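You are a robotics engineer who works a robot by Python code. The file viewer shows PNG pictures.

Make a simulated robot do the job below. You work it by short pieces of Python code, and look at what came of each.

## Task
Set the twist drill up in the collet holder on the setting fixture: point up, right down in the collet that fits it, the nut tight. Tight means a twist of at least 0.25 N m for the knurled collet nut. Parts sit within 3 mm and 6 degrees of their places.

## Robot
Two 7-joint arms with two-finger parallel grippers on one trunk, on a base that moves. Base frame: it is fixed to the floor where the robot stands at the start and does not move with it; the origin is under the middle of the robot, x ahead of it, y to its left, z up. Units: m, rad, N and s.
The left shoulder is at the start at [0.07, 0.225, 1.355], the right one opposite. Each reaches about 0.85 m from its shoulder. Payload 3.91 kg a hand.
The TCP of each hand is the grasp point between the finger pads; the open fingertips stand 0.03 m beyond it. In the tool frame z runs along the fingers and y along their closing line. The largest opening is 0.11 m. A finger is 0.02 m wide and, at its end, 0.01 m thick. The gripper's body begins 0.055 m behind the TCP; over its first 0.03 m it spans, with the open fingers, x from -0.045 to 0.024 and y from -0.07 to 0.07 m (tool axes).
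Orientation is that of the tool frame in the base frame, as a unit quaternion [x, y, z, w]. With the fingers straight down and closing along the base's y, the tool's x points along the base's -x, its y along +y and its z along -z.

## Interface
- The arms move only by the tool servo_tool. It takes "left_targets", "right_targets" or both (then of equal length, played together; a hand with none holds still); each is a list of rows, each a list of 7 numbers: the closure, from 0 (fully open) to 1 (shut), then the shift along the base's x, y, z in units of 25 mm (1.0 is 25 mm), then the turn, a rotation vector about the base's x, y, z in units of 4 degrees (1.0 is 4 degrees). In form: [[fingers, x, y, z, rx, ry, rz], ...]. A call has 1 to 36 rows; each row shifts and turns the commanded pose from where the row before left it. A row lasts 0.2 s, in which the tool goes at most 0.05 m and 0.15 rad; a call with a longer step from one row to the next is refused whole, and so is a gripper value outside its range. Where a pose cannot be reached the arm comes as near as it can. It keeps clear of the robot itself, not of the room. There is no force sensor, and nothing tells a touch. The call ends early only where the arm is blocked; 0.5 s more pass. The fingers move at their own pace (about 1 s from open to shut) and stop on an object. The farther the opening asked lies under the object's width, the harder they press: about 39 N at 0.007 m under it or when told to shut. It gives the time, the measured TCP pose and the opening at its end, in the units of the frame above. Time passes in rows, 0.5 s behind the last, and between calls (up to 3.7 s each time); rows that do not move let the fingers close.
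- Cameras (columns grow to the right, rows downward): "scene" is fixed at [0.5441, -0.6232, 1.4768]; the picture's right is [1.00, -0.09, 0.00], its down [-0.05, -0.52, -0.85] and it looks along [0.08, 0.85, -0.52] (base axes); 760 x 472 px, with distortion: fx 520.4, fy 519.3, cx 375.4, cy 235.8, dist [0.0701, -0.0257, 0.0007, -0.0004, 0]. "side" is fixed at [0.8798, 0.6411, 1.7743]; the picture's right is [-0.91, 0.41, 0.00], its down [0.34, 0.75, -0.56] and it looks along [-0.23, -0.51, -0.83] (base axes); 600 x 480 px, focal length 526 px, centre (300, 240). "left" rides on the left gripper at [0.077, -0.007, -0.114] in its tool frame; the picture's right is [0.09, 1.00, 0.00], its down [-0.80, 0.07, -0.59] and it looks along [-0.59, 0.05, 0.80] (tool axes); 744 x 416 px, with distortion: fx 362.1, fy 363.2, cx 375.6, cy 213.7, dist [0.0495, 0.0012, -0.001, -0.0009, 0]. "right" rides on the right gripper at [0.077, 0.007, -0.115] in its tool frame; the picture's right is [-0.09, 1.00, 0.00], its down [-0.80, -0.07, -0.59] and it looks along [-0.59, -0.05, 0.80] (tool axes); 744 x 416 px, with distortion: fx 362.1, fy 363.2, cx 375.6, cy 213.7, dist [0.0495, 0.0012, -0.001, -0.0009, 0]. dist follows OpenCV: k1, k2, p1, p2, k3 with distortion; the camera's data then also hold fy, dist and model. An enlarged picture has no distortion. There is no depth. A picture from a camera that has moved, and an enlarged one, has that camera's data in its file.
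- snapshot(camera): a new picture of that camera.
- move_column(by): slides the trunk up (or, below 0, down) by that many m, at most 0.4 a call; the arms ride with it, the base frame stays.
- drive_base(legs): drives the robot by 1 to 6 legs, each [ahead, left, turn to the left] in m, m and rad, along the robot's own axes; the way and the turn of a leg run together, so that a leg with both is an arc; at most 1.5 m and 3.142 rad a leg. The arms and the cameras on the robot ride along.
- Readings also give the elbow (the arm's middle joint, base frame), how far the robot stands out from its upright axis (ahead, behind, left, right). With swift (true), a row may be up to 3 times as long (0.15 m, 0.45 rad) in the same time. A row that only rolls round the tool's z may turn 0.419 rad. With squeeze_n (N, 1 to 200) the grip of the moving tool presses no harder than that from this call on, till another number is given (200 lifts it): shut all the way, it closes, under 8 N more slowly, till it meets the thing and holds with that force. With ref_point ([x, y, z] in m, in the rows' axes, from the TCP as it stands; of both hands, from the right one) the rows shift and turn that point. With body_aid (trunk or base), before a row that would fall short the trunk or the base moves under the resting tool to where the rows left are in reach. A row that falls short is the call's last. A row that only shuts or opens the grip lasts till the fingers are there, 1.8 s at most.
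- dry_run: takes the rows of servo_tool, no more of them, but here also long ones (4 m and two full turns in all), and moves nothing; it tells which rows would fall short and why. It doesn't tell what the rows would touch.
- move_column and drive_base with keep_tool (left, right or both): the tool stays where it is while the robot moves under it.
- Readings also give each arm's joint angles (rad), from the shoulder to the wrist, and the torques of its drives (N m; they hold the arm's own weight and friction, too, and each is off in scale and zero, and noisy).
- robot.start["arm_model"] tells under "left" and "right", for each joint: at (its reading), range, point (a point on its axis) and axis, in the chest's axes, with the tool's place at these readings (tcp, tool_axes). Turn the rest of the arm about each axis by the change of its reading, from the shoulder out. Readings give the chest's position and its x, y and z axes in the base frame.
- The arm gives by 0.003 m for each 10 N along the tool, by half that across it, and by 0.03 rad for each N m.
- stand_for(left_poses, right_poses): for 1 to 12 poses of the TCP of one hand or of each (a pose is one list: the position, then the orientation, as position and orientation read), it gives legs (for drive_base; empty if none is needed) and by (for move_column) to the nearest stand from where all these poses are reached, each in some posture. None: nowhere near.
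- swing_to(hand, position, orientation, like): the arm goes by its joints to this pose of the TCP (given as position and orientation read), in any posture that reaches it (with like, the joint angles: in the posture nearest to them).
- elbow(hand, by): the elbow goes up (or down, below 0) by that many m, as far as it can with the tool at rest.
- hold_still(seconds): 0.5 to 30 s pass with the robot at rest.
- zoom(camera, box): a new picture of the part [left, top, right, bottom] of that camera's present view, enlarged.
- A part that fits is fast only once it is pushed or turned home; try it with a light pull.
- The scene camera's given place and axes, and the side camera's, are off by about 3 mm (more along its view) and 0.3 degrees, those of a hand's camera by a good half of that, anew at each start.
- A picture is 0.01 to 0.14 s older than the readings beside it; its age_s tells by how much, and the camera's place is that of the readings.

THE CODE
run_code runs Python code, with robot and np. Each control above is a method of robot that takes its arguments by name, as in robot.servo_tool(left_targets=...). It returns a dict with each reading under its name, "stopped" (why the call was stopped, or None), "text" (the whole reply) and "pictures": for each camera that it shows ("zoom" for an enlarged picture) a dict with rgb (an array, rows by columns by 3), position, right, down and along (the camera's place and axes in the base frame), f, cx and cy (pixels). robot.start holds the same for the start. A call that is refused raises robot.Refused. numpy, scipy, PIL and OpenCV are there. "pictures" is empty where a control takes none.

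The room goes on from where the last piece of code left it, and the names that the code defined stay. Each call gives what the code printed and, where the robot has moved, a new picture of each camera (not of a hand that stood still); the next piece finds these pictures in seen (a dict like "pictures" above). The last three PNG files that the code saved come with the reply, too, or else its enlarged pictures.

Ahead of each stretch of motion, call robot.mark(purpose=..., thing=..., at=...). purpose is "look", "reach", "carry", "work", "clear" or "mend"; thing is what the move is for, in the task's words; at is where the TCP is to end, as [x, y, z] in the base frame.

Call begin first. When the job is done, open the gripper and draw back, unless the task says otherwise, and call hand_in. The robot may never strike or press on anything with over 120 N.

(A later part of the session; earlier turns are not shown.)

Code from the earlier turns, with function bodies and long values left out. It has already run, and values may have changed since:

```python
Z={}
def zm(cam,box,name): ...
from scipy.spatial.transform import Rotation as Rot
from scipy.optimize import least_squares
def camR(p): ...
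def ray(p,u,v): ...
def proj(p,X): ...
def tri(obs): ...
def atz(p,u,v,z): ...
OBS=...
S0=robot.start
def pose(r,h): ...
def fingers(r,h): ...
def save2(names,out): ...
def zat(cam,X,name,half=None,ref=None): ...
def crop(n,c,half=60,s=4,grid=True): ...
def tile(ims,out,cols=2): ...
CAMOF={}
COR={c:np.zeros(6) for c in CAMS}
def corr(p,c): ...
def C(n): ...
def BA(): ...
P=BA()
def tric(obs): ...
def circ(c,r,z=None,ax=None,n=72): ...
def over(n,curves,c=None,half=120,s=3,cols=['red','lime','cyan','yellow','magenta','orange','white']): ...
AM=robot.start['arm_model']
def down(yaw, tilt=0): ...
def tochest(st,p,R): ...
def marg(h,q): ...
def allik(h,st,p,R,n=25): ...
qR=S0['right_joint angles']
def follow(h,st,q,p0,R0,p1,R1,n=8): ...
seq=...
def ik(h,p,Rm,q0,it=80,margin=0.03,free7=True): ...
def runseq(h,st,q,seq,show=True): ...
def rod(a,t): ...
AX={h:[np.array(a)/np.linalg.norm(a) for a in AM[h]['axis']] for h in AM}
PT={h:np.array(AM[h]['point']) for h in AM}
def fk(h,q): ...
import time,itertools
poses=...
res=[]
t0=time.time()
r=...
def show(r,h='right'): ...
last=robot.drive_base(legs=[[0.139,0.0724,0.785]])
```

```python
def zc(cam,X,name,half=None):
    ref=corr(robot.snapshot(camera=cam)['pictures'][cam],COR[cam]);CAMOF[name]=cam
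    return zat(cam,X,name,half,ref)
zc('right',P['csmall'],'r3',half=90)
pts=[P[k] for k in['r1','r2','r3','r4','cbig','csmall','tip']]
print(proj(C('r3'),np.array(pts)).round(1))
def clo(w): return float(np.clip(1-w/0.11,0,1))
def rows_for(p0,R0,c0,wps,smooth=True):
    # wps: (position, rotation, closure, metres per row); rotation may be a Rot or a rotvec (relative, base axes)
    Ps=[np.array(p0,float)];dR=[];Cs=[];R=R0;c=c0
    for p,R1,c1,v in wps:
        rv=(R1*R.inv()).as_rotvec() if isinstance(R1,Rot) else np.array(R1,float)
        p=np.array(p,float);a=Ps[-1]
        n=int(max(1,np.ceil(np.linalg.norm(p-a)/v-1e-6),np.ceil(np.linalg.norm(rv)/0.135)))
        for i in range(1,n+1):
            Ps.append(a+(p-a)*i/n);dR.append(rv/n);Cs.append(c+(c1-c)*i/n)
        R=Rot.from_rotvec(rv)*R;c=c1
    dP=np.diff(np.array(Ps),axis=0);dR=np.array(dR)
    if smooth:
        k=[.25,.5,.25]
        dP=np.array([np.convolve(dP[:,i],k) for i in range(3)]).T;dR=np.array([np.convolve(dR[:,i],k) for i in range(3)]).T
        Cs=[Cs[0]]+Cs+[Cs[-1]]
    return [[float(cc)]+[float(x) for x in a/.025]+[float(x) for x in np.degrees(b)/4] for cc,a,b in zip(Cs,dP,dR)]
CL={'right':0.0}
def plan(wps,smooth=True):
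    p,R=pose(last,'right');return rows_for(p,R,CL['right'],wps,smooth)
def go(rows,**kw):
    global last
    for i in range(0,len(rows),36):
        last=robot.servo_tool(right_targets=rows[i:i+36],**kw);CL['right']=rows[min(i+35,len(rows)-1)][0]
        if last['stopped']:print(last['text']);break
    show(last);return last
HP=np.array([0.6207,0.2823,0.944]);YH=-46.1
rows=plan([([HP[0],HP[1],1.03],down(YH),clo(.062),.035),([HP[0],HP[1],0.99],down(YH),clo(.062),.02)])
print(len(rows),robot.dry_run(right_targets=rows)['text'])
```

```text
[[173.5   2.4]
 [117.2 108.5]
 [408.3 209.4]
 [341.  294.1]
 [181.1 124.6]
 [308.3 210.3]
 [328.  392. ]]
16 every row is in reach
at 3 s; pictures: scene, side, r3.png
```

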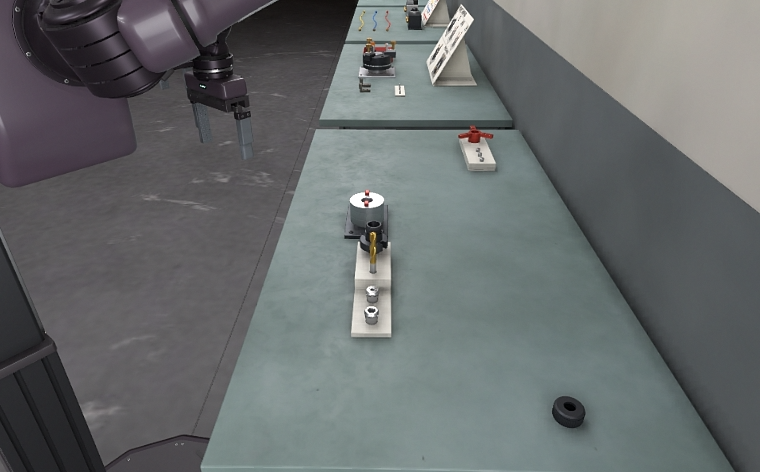

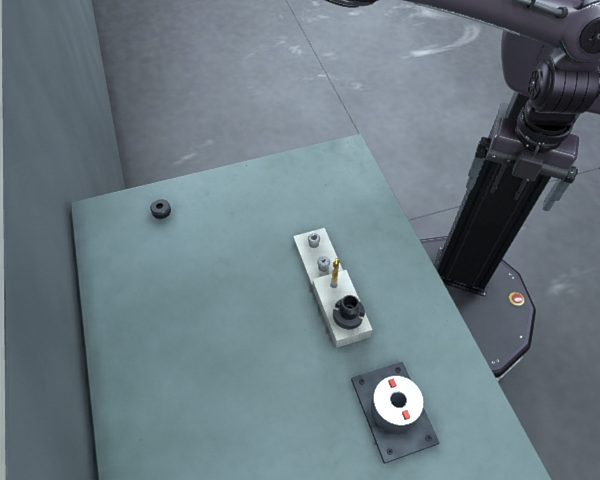

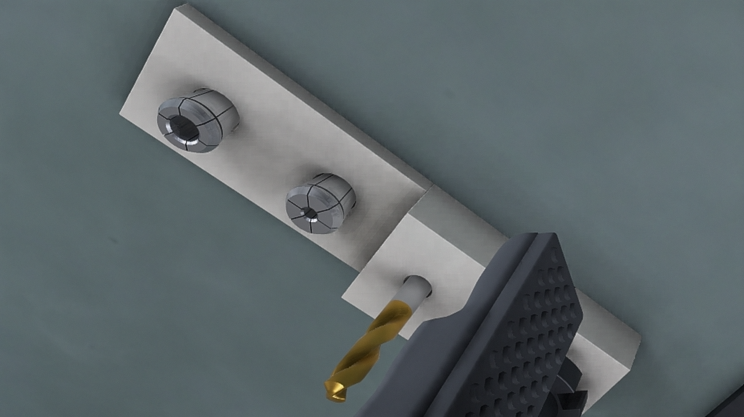

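```python
OBS['r1']+=[('r3',174,8)];OBS['r2']+=[('r3',120,113)];OBS['r3']+=[('r3',409,213)];OBS['r4']+=[('r3',342,298)];OBS['cbig']+=[('r3',182,129)];OBS['csmall']+=[('r3',309,214)]
go(rows)
h=np.array([0.6207,0.2823,0.9455])
def holder_curves(h,ang,R=None):
    h=np.array(h);zf=h[2]-0.0345;u=np.array([np.cos(np.radians(ang)),np.sin(np.radians(ang)),0]);w=np.array([-u[1],u[0],0])
    sl=np.array([[h[0],h[1],zf]+s*r*u+t*.0055*w for s in(-1,1) for t in(-1,1) for r in np.linspace(.019,.0285,6)]+[[h[0],h[1],zf-d]+s*.0285*u+t*.0055*w for s in(-1,1) for t in(-1,1) for d in np.linspace(0,.016,8)])
    return [circ(h,.0128),circ(h,.0285,zf),circ(h,.0175,zf),sl]
def fing_curves(r):
    p,R=pose(r,'right');w=r['right_opening']/2
    return [np.array([p+R.apply([x,s*w,.03]) for s in(-1,1) for x in np.linspace(-.01,.01,9)]+[p+R.apply([x,s*w,z]) for s in(-1,1) for x in(-.01,.01) for z in np.linspace(0,.03,10)])]
for cam in['scene','side']:zc(cam,h+[0,0,-.005],cam[:2]+'A')
zc('right',h+[0,0,-.02],'riA',half=100)
cv=holder_curves(h,133.9)+fing_curves(last)
tile([over(n,cv,half=200,s=2,c=(Z[n]['rgb'].shape[1]/2,Z[n]['rgb'].shape[0]/2)) for n in['scA','siA','riA']],'a.png')
```

```text
stopped None t 7.1 right [0.621  0.2803 0.9895] yaw -46.01 z-axis [ 0.  0. -1.] open 0.0615
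  q [1.73, 0.78, -2.136, 1.676, -1.107, 0.066, -2.257] tau [14.39, -0.05, 7.56, -0.42, 0.01, -0.05, 0.13] base [0.0996, 0.1155, 0.776] chest [0.1037, 0.1197, 1.3559]
at 7 s; pictures: scene, right, side, siA.png, riA.png, a.png
```

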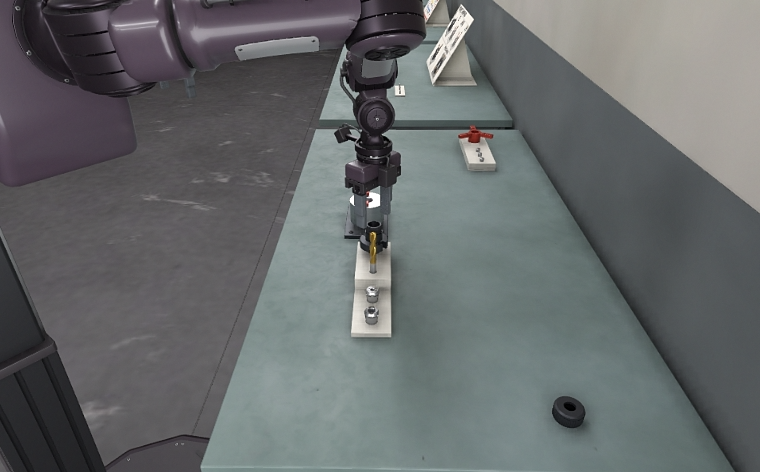

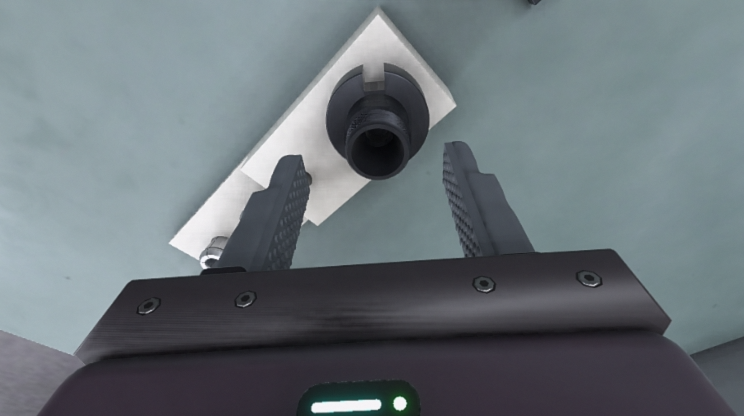

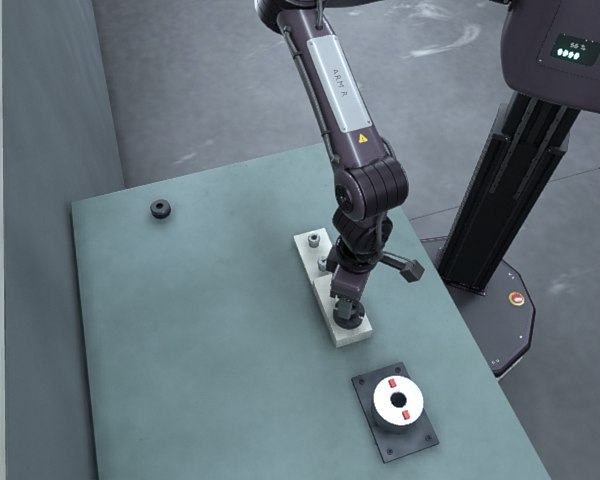

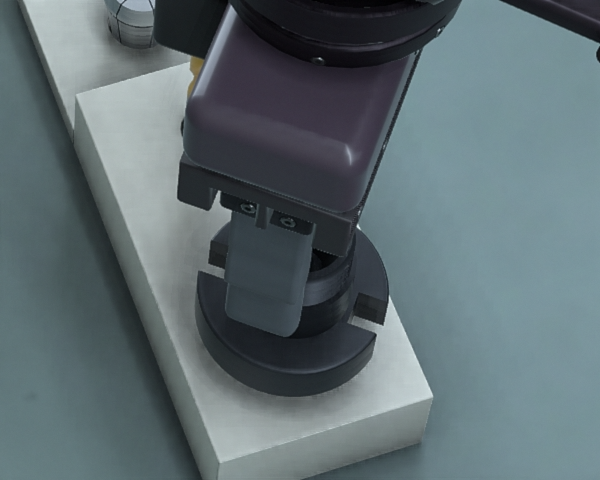

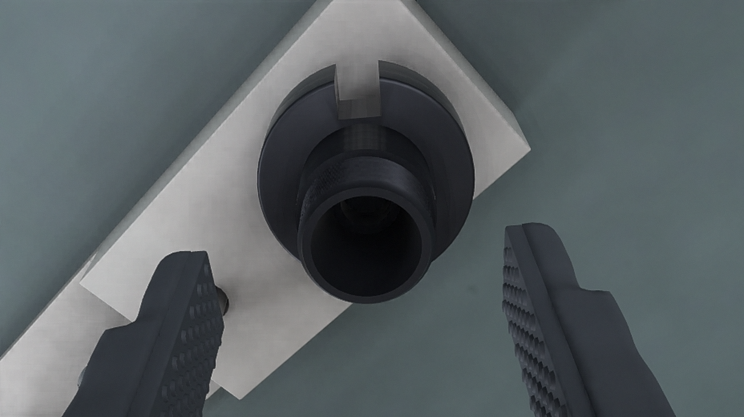

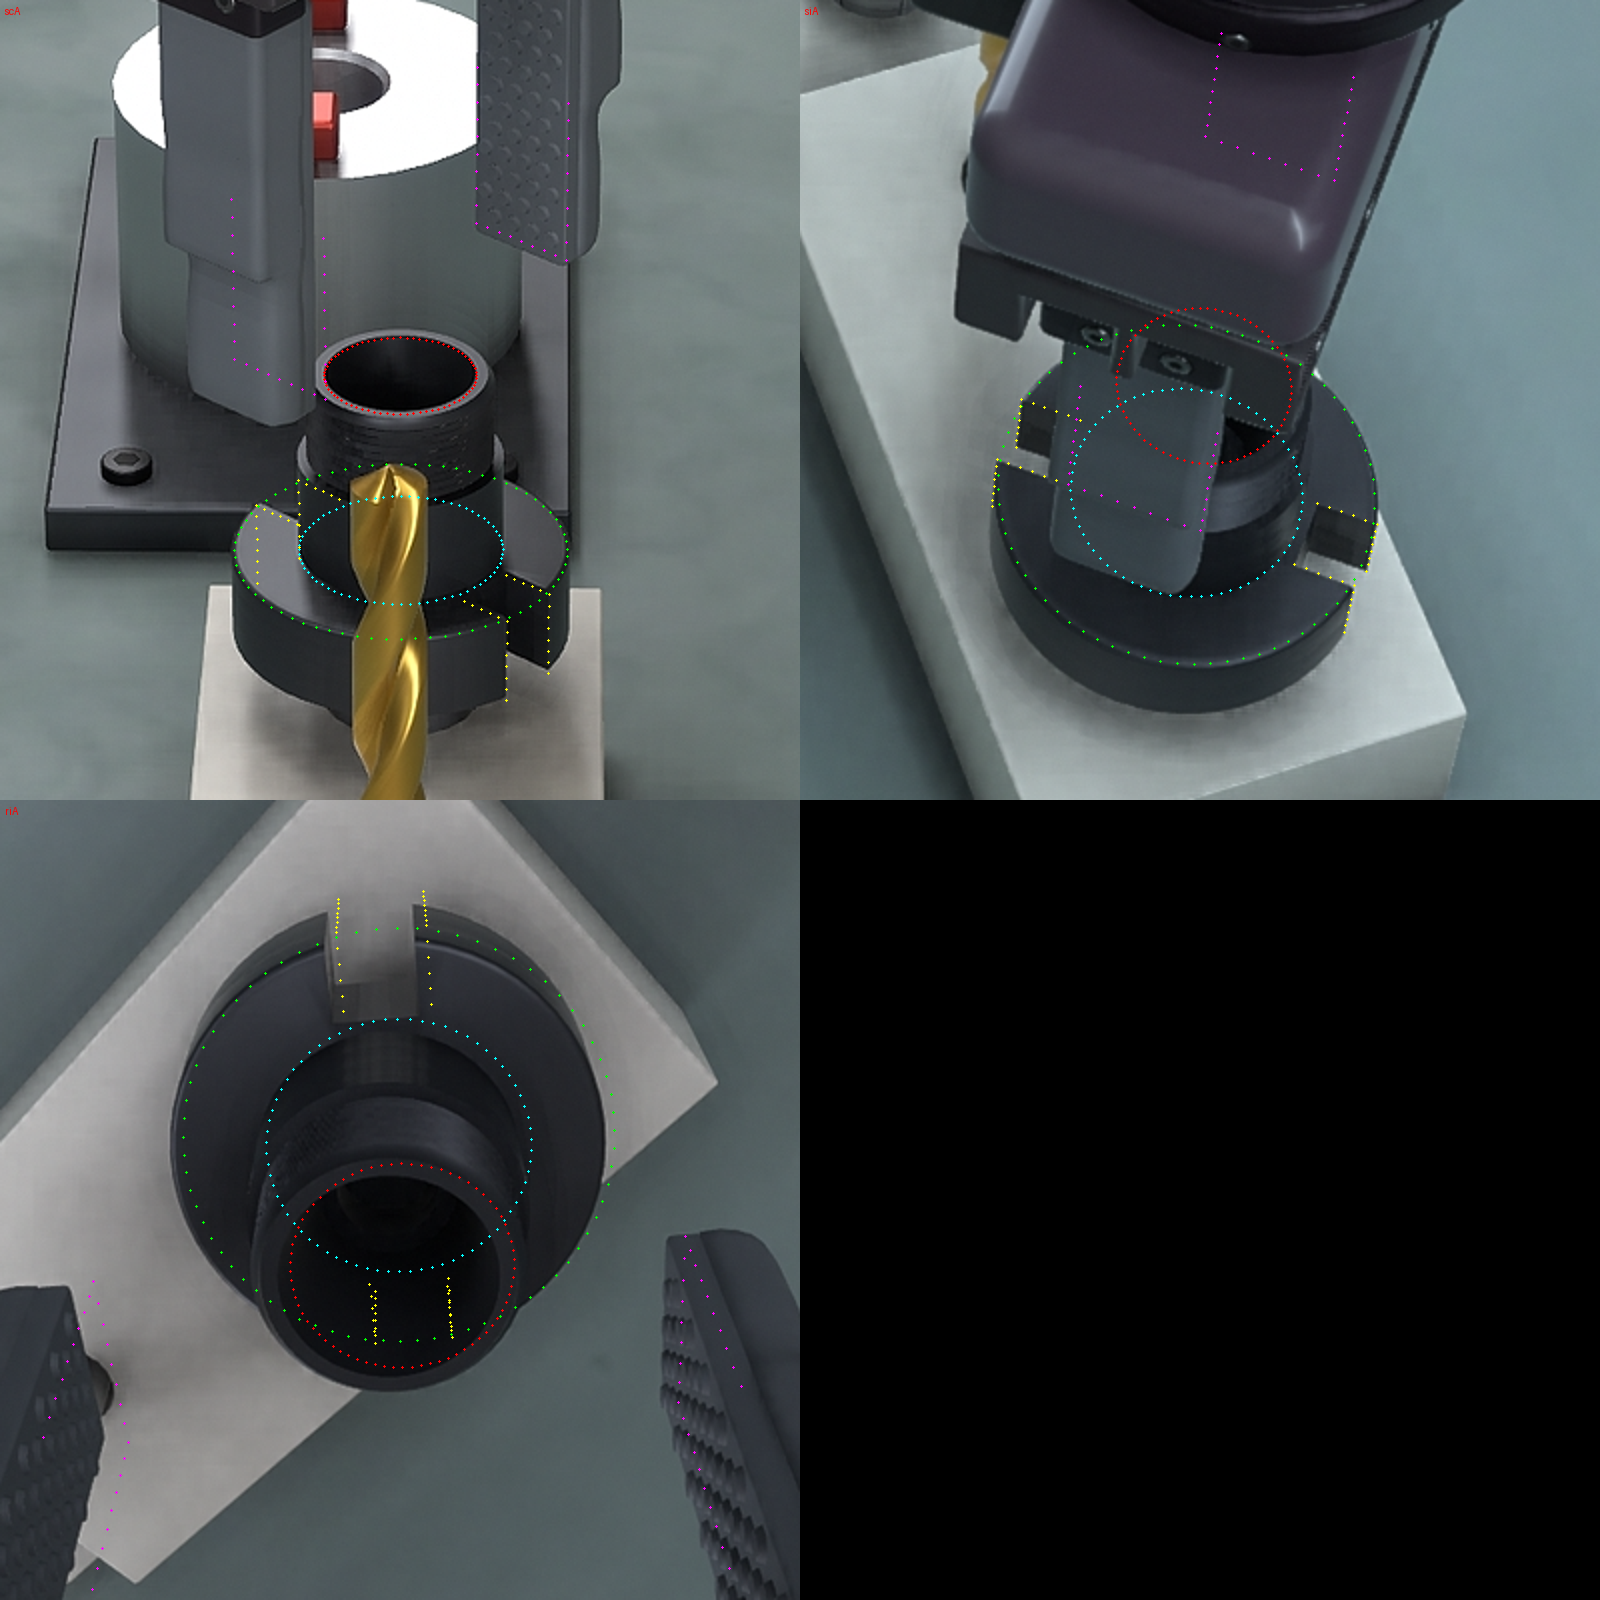

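```python
def rel(r,p):
    t,R=pose(r,'right');return R.inv().apply(np.array(p['position'])-t).round(4),(camR(p)@R.as_matrix()).round(4).tolist()
print(rel(S0,Z['right0']));print(rel(last,Z['riA']));print(rel(last,last['pictures']['right']))
r=robot.snapshot(camera='right');print(r.keys());print(r['text'])
print(last['text'])
print({a:b for a,b in Z['riA'].items() if a!='rgb'})
```

```text
(array([ 0.0759,  0.0081, -0.1137]), [[-0.0887, 0.9961, -0.0018], [-0.8019, -0.0725, -0.5931], [-0.5909, -0.0512, 0.8051]])
(array([ 0.0761,  0.0065, -0.1141]), [[-0.0868, 0.9962, 0.0027], [-0.8026, -0.0684, -0.5926], [-0.5902, -0.0536, 0.8056]])
Traceback (most recent call last):
  File "code21", line 4, in <module>
    print(rel(S0,Z['right0']));print(rel(last,Z['riA']));print(rel(last,last['pictures']['right']))
                                                                        ~~~~~~~~~~~~~~~~^^^^^^^^^
KeyError: 'right'
at 7 s; pictures: none, as the robot has not moved
```

```python
LOG=[]
CMD=[np.array([0.6207,0.2823,0.99]),down(YH)]
def go(rows,**kw):
    global last
    for i in range(0,len(rows),36):
        last=robot.servo_tool(right_targets=rows[i:i+36],**kw)
        for r in rows[i:i+36]:
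            CMD[0]=CMD[0]+np.array(r[1:4])*.025;CMD[1]=Rot.from_rotvec(np.radians(4*np.array(r[4:7])))*CMD[1];CL['right']=r[0]
        if last['stopped']:print(last['text']);break
    show(last)
    p,R=pose(last,'right');cam=robot.snapshot(camera='right')['pictures']['right']
    print('  cmd',CMD[0].round(4),'read-cmd mm',((p-CMD[0])*1e3).round(1),'deg',np.degrees((R*CMD[1].inv()).as_rotvec()).round(2),'cam in cmd',CMD[1].inv().apply(cam['position']-CMD[0]).round(4))
    LOG.append((last,cam,CMD[0].copy(),CMD[1]));return last
def plan(wps,smooth=True): return rows_for(CMD[0],CMD[1],CL['right'],wps,smooth)
def grip(c,**kw): return go([[c,0,0,0,0,0,0]],**kw)
print('cam in cmd',CMD[1].inv().apply(Z['riA']['position']-CMD[0]).round(4))
tgt=CMD[0]+[.0011,.0015,-.0455]
rows=plan([(tgt+[0,0,.025],down(YH),clo(.06),.02),(tgt,down(YH),clo(.052),.0125)])
go(rows+[[1,0,0,0,0,0,0]])
def look(X,tag,cv,half=150,hr=100,s=2):
    for cam in['scene','side']:zc(cam,X,cam[:2]+tag)
    zc('right',X,'ri'+tag,half=hr)
    tile([over(n+tag,cv,half=half,s=s,c=proj(C(n+tag),X)[0]) for n in['sc','si','ri']],'a.png',cols=3)
look(h+[0,0,-.025],'B',holder_curves(h,133.9)+fing_curves(last))
```

```text
cam in cmd [ 0.0745  0.0052 -0.1136]
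stopped None t 9.6 right [0.6222 0.2816 0.9449] yaw -46.05 z-axis [ 0.0011 -0.0026 -1.    ] open 0.0347
  q [1.648, 0.728, -2.18, 1.597, -1.011, 0.04, -2.271] tau [13.86, -0.06, 6.77, -0.58, 0.19, -0.1, 0.1] base [0.0996, 0.1155, 0.776] chest [0.1016, 0.1206, 1.355]
  cmd [0.6218 0.2838 0.9445] read-cmd mm [ 0.4 -2.2  0.4] deg [-0.15 -0.06  0.05] cam in cmd [ 0.0764  0.0059 -0.1148]
at 10 s; pictures: scene, right, side, siB.png, riB.png, a.png
```

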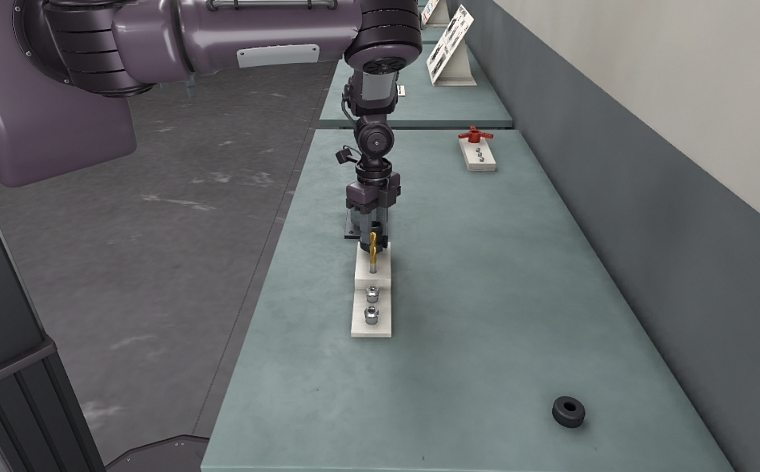

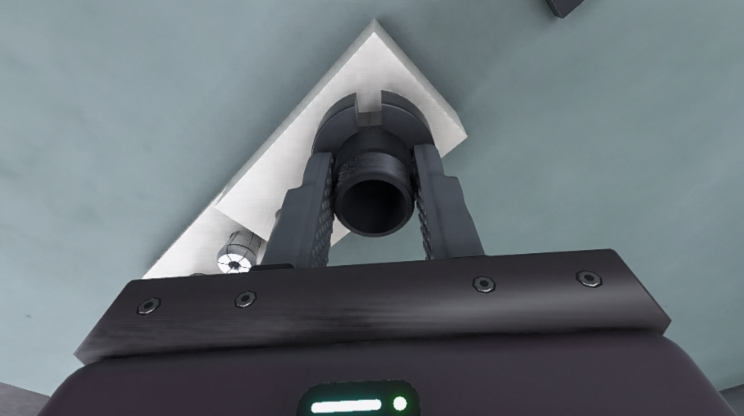

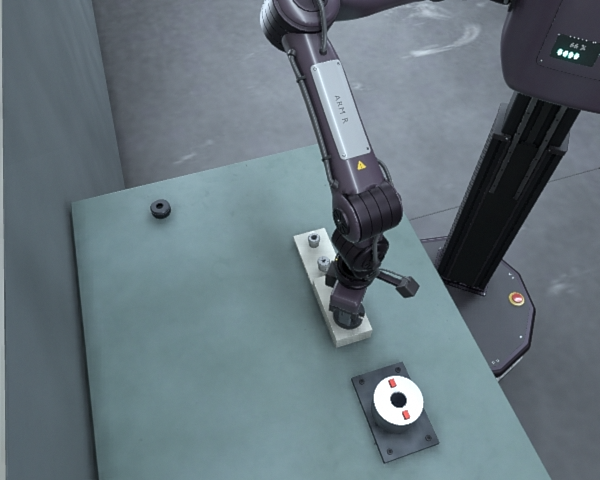

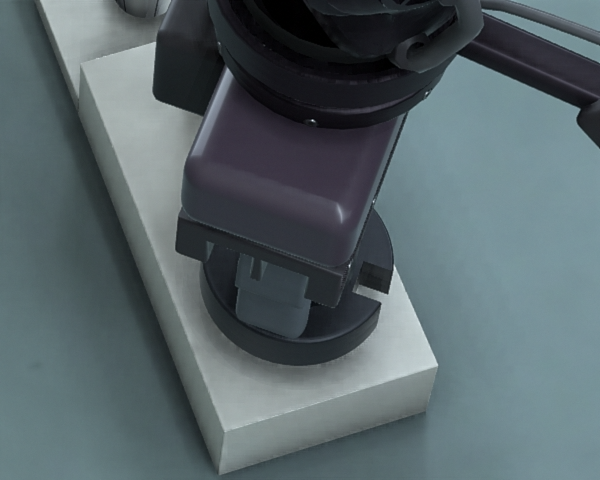

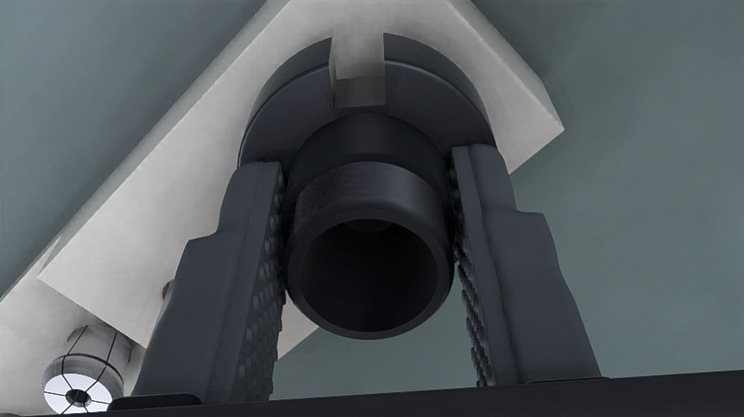

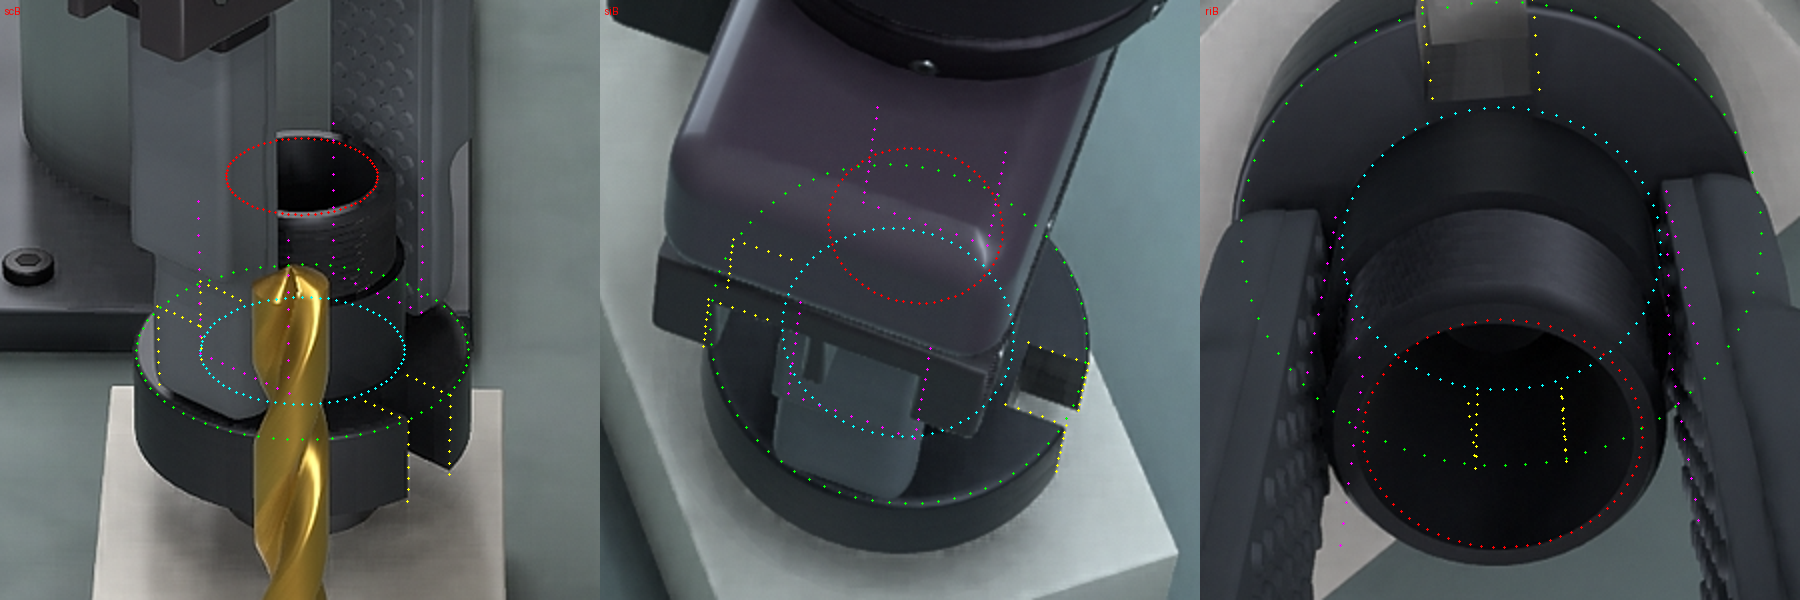

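```python
robot.mark(purpose='carry',thing='collet holder',at=[0.6202,0.4597,0.958])
g0=CMD[0].copy();YF=YH-50.1
f1=g0+[-.0005,.1774,0]
rows=plan([(g0+[0,0,.015],down(YH),1,.008),(g0+[0,0,.06],down(YH),1,.016),(g0+[0,.02,.09],down(YH-6),1,.025),(f1+[0,-.015,.09],down(YF+3),1,.03),(f1+[0,0,.07],down(YF),1,.013)])
print(len(rows),robot.dry_run(right_targets=rows)['text'])
go(rows)
hf=np.array([.6202,.4597,.9455+.07])
fx=P['fix']
look(fx+[0,0,.04],'C',holder_curves(hf,83.8)+[circ(fx,.014),circ(hf,.012,.92)],half=230,hr=130)
```

```text
17 every row is in reach
stopped None t 13.6 right [0.6205 0.4598 1.0139] yaw -96.16 z-axis [ 0.0027 -0.003  -1.    ] open 0.0001
  q [1.597, 0.192, -1.965, 0.909, -1.271, 0.251, -1.506] tau [18.4, -0.01, 5.77, -2.08, 0.01, -0.05, 0.1] base [0.0996, 0.1155, 0.776] chest [0.1033, 0.1217, 1.3552]
  cmd [0.6213 0.4612 1.0145] read-cmd mm [-0.8 -1.4 -0.6] deg [-0.17 -0.15  0.04] cam in cmd [ 0.0758  0.0064 -0.1146]
at 14 s; pictures: scene, right, side, scC.png, siC.png, riC.png
```

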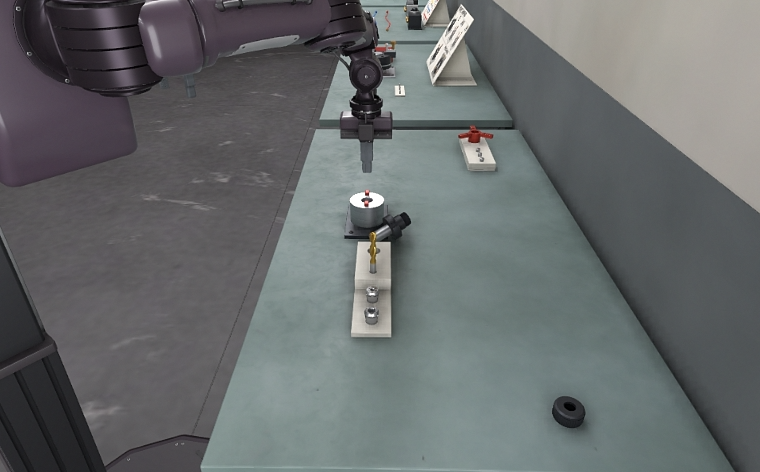

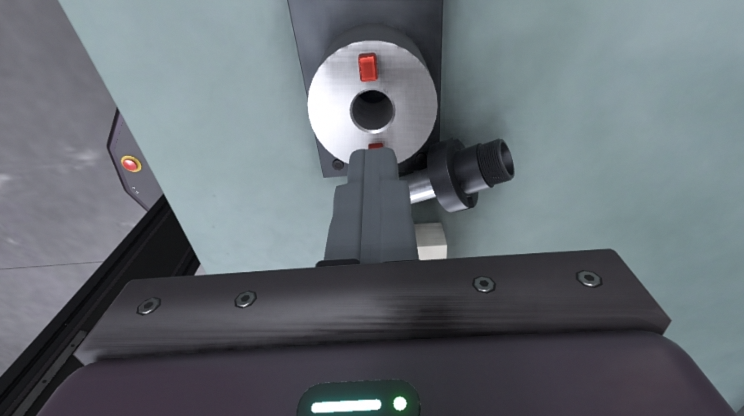

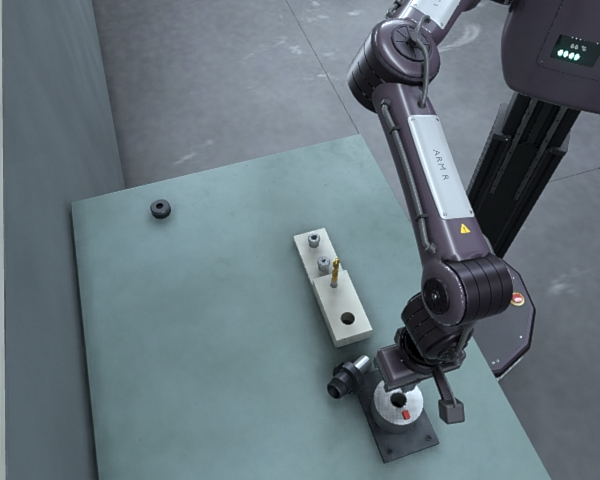

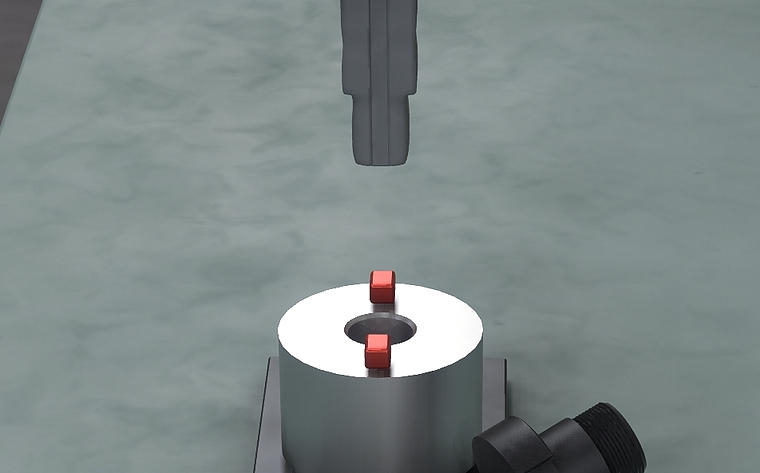

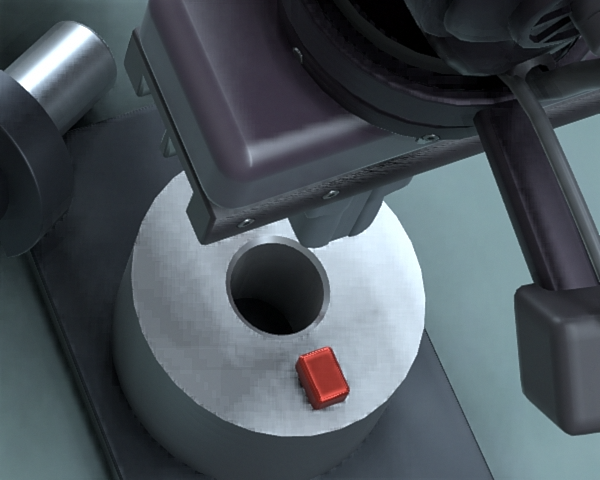

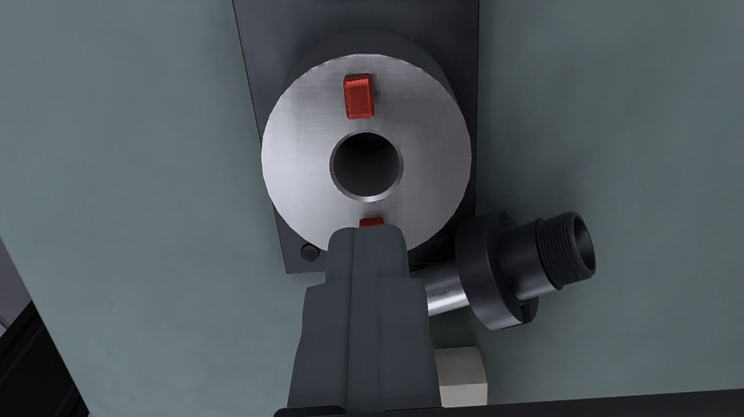

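```python
X=np.array([.66,.375,.875])
zc('scene',X,'scD');zc('side',X,'siD');zc('right',X,'riD',half=60)
for l in LOG:print(l[0]['right_joint torques'])
```

```text
[13.86, -0.06, 6.77, -0.58, 0.19, -0.1, 0.1]
[18.4, -0.01, 5.77, -2.08, 0.01, -0.05, 0.1]
at 14 s; pictures: scD.png, siD.png, riD.png
```

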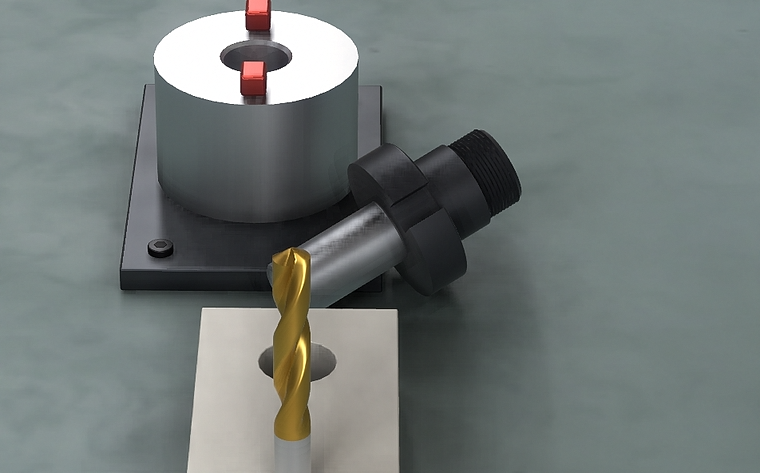

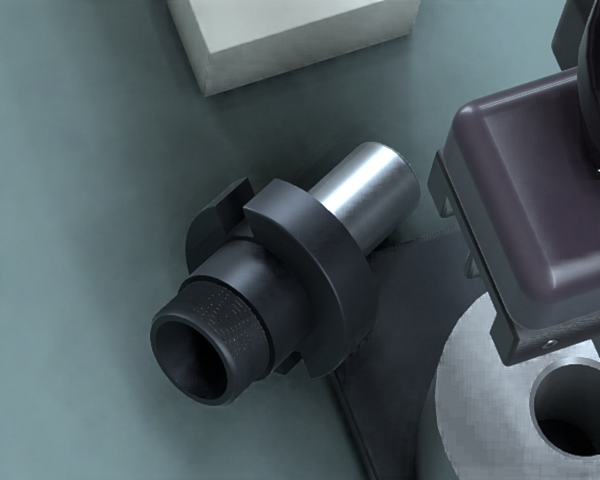

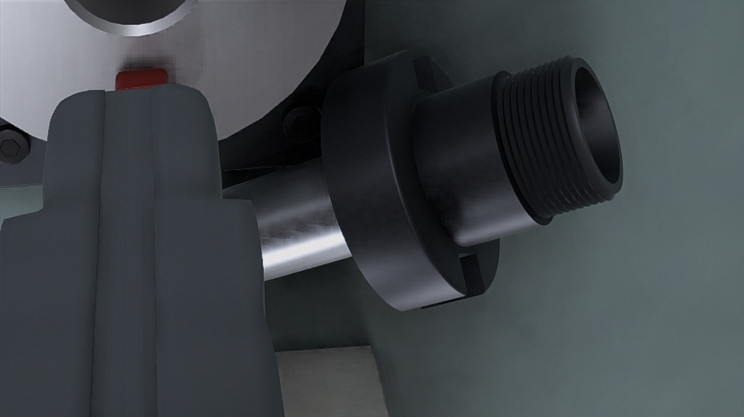

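```python
print(tric([('siD',190,357),('riD',597,125)]), tric([('siD',190,357),('scD',498,172)]))
print(tric([('siD',388,175),('scD',290,283)]))
crop('siD',(290,270),170,3).save('a.png');crop('scD',(395,215),140,4).save('b.png');crop('riD',(440,180),190,3).save('c.png')
```

```text
(array([0.70723849, 0.39624797, 0.8888333 ]), [0.7, 0.7]) (array([0.70742533, 0.39665005, 0.88797955]), [0.1, 0.1])
(array([0.62429491, 0.3643491 , 0.86313791]), [0.8, 0.8])
at 14 s; pictures: a.png, b.png, c.png
```

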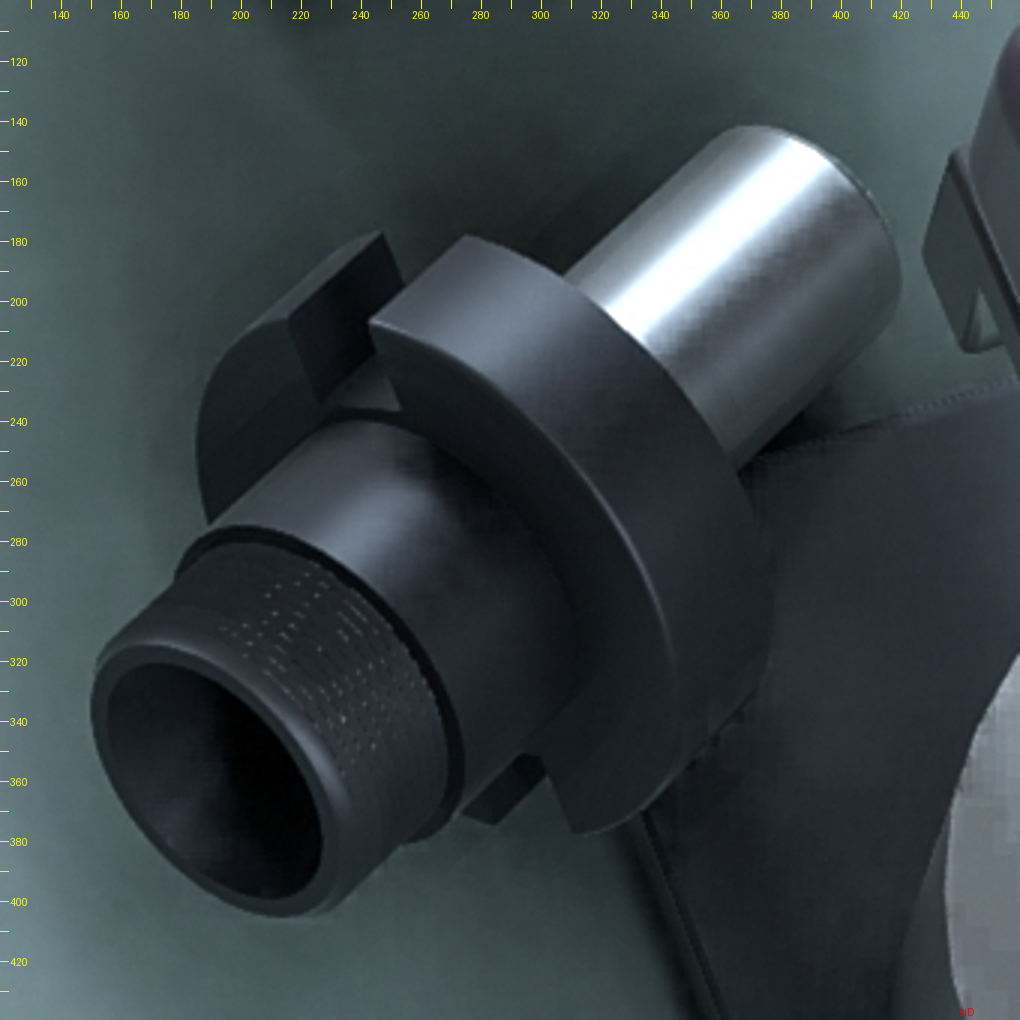

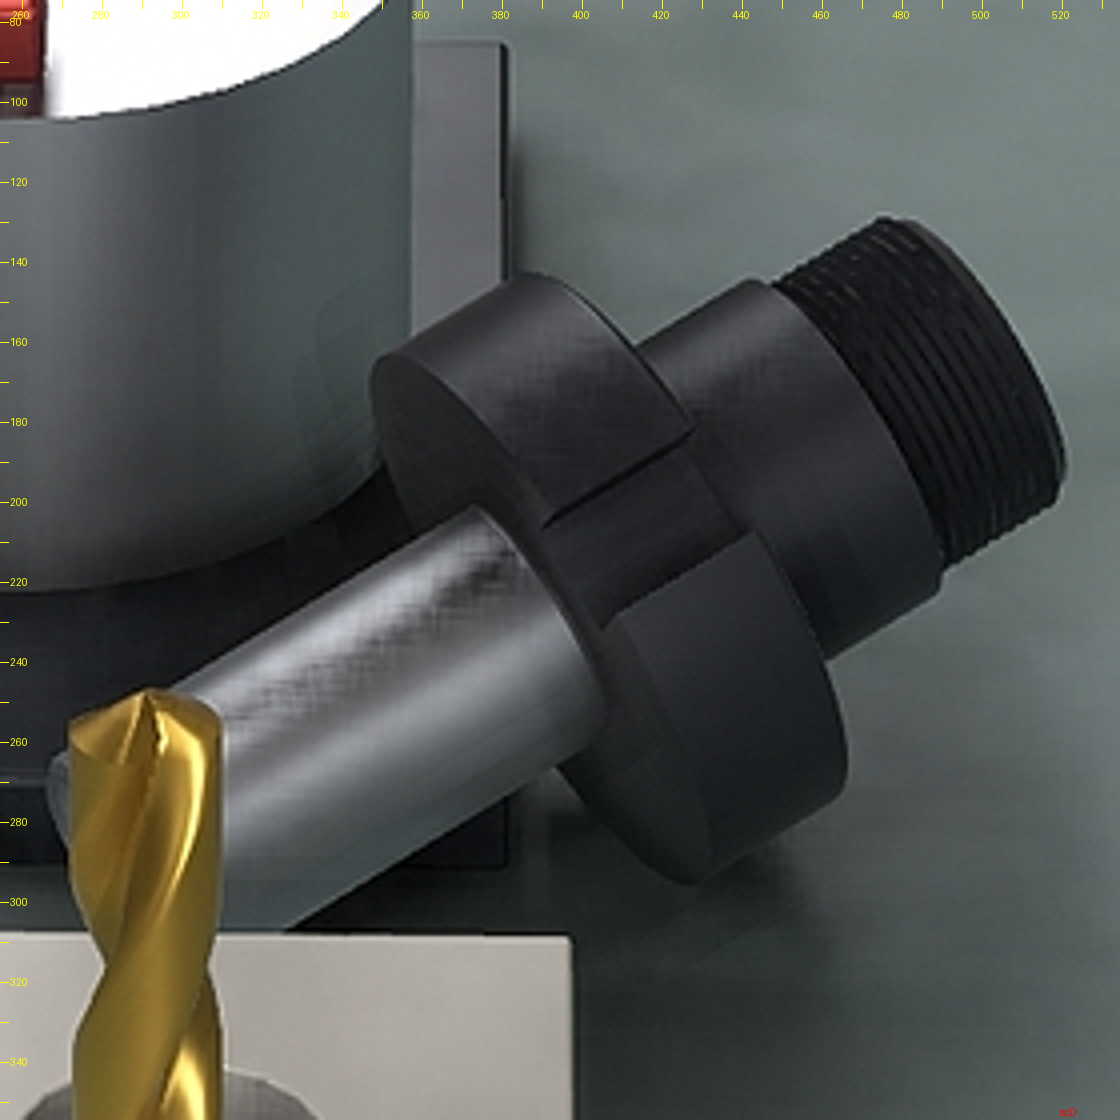

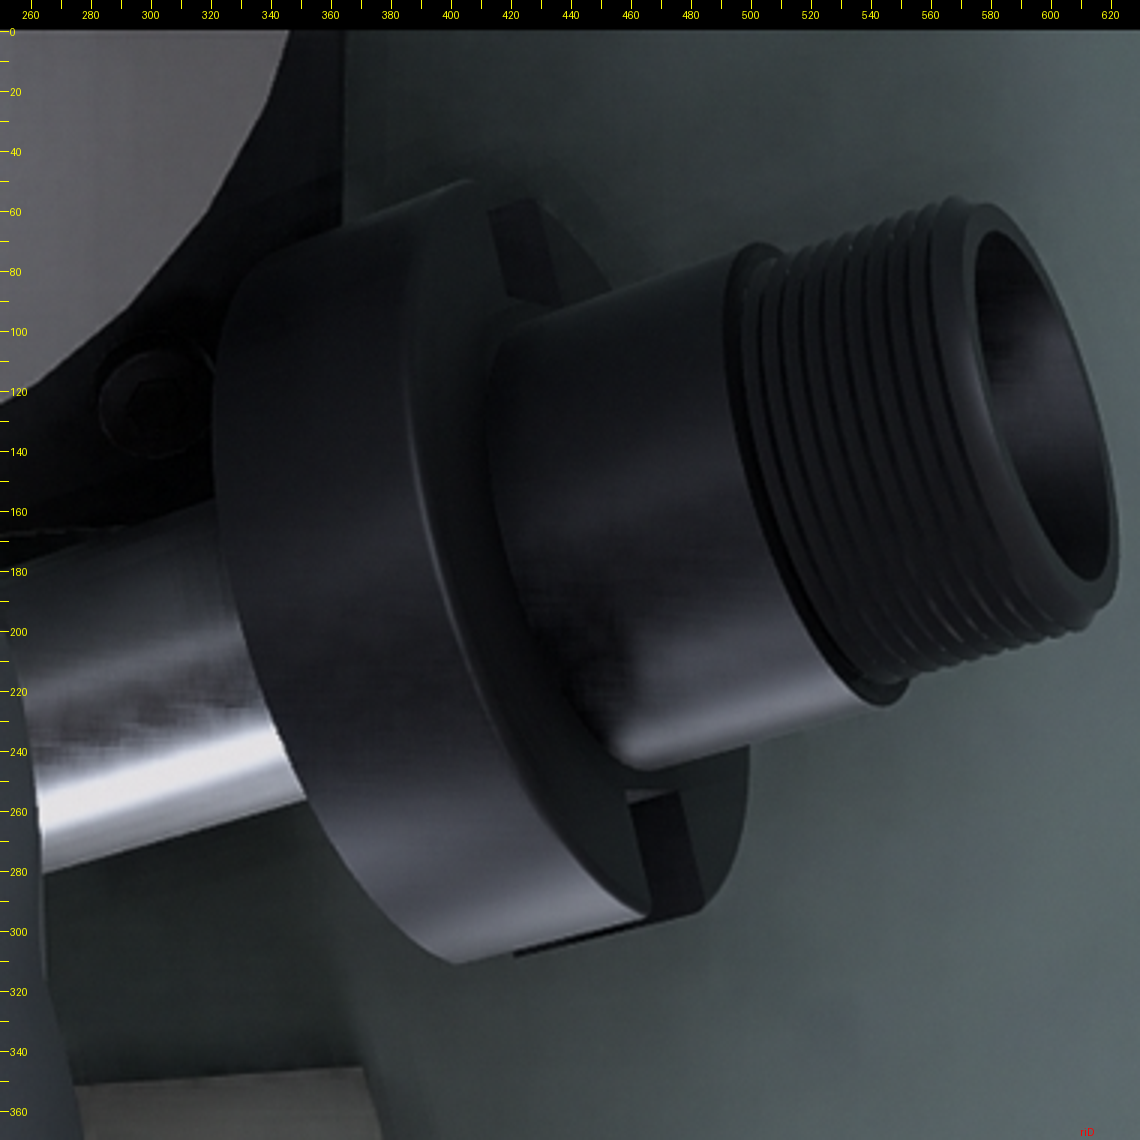

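```python
def fit_rigid(obs,x0,show=True):
    def res(x):
        R=Rot.from_rotvec(x[3:]);return np.concatenate([proj(C(n),x[:3]+R.apply(m))[0]-[u,v] for m,n,u,v in obs])
    s=least_squares(res,x0,x_scale=[.001]*3+[.02]*3)
    if show:print(res(s.x).reshape(-1,2).round(1).tolist())
    return s.x[:3],Rot.from_rotvec(s.x[3:])
a=np.array([.7073,.3964,.888])-[.6243,.3643,.863];a/=np.linalg.norm(a)
xx=np.cross(a,[0,0,1]);xx/=np.linalg.norm(xx);R0=Rot.from_matrix(np.c_[xx,np.cross(a,xx),a])
sg=np.sign(np.cross(a,xx)[2]);print(sg)
zt,zb=-.0345,-.050
UT,UB,LT,LB=[.0285,sg*.0055,zt],[.0285,sg*.0055,zb],[.0285,-sg*.0055,zt],[.0285,-sg*.0055,zb]
BU,BL=[-.0285,sg*.0055,zt],[-.0285,-sg*.0055,zt]
obs=[(UT,'siD',243,207),(UT,'scD',428,181),(UB,'siD',275,178),(UB,'scD',390,206),(LT,'siD',215.5,206),(LT,'scD',443,207),(LB,'siD',247,177),(LB,'scD',405,231),(BU,'siD',311,377),(BL,'siD',285,374),([0,0,0],'siD',191,359.5),([0,0,0],'scD',497,171)]
hp,hR=fit_rigid(obs,np.r_[.7073,.3964,.888,R0.as_rotvec()])
ax=hR.apply([0,0,1]);sx=hR.apply([1,0,0])
print(hp,ax,'az',np.degrees(np.arctan2(ax[1],ax[0])),'el',np.degrees(np.arcsin(ax[2])),'slot',sx,np.degrees(np.arcsin(sx[2]/np.cos(np.arcsin(ax[2])))))
def hmodel(p,R,L=.0945):
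    sl=np.array([[s*r,t*.0055,zt] for s in(-1,1) for t in(-1,1) for r in np.linspace(.019,.0285,6)]+[[s*.0285,t*.0055,z] for s in(-1,1) for t in(-1,1) for z in np.linspace(zt,zb,8)])
    cs=[circ([0,0,0],.0128),np.vstack([circ([0,0,zt],.029),circ([0,0,zb],.029)]),circ([0,0,-.0145],.0175),sl,np.vstack([circ([0,0,-L],.012),circ([0,0,zb],.012)])]
    return [p+R.apply(c) for c in cs]
cv=hmodel(hp,hR)
tile([over(n,cv,half=190,s=2) for n in['scD','siD','riD']],'a.png')
```

```text
-1.0
[[0.8, 0.7], [-0.4, 3.2], [1.0, 0.3], [2.4, -1.4], [1.0, -1.0], [0.1, 2.4], [1.7, -1.1], [2.9, -1.1], [0.9, 0.1], [-0.7, -1.1], [0.2, 0.7], [1.4, -1.8]]
[0.70768958 0.39777469 0.88856425] [0.88141028 0.35907999 0.30688348] az 22.16561625086534 el 17.871514458935852 slot [ 0.06484237 -0.73552326  0.67438936] 45.11953173029706
at 14 s; pictures: a.png
```

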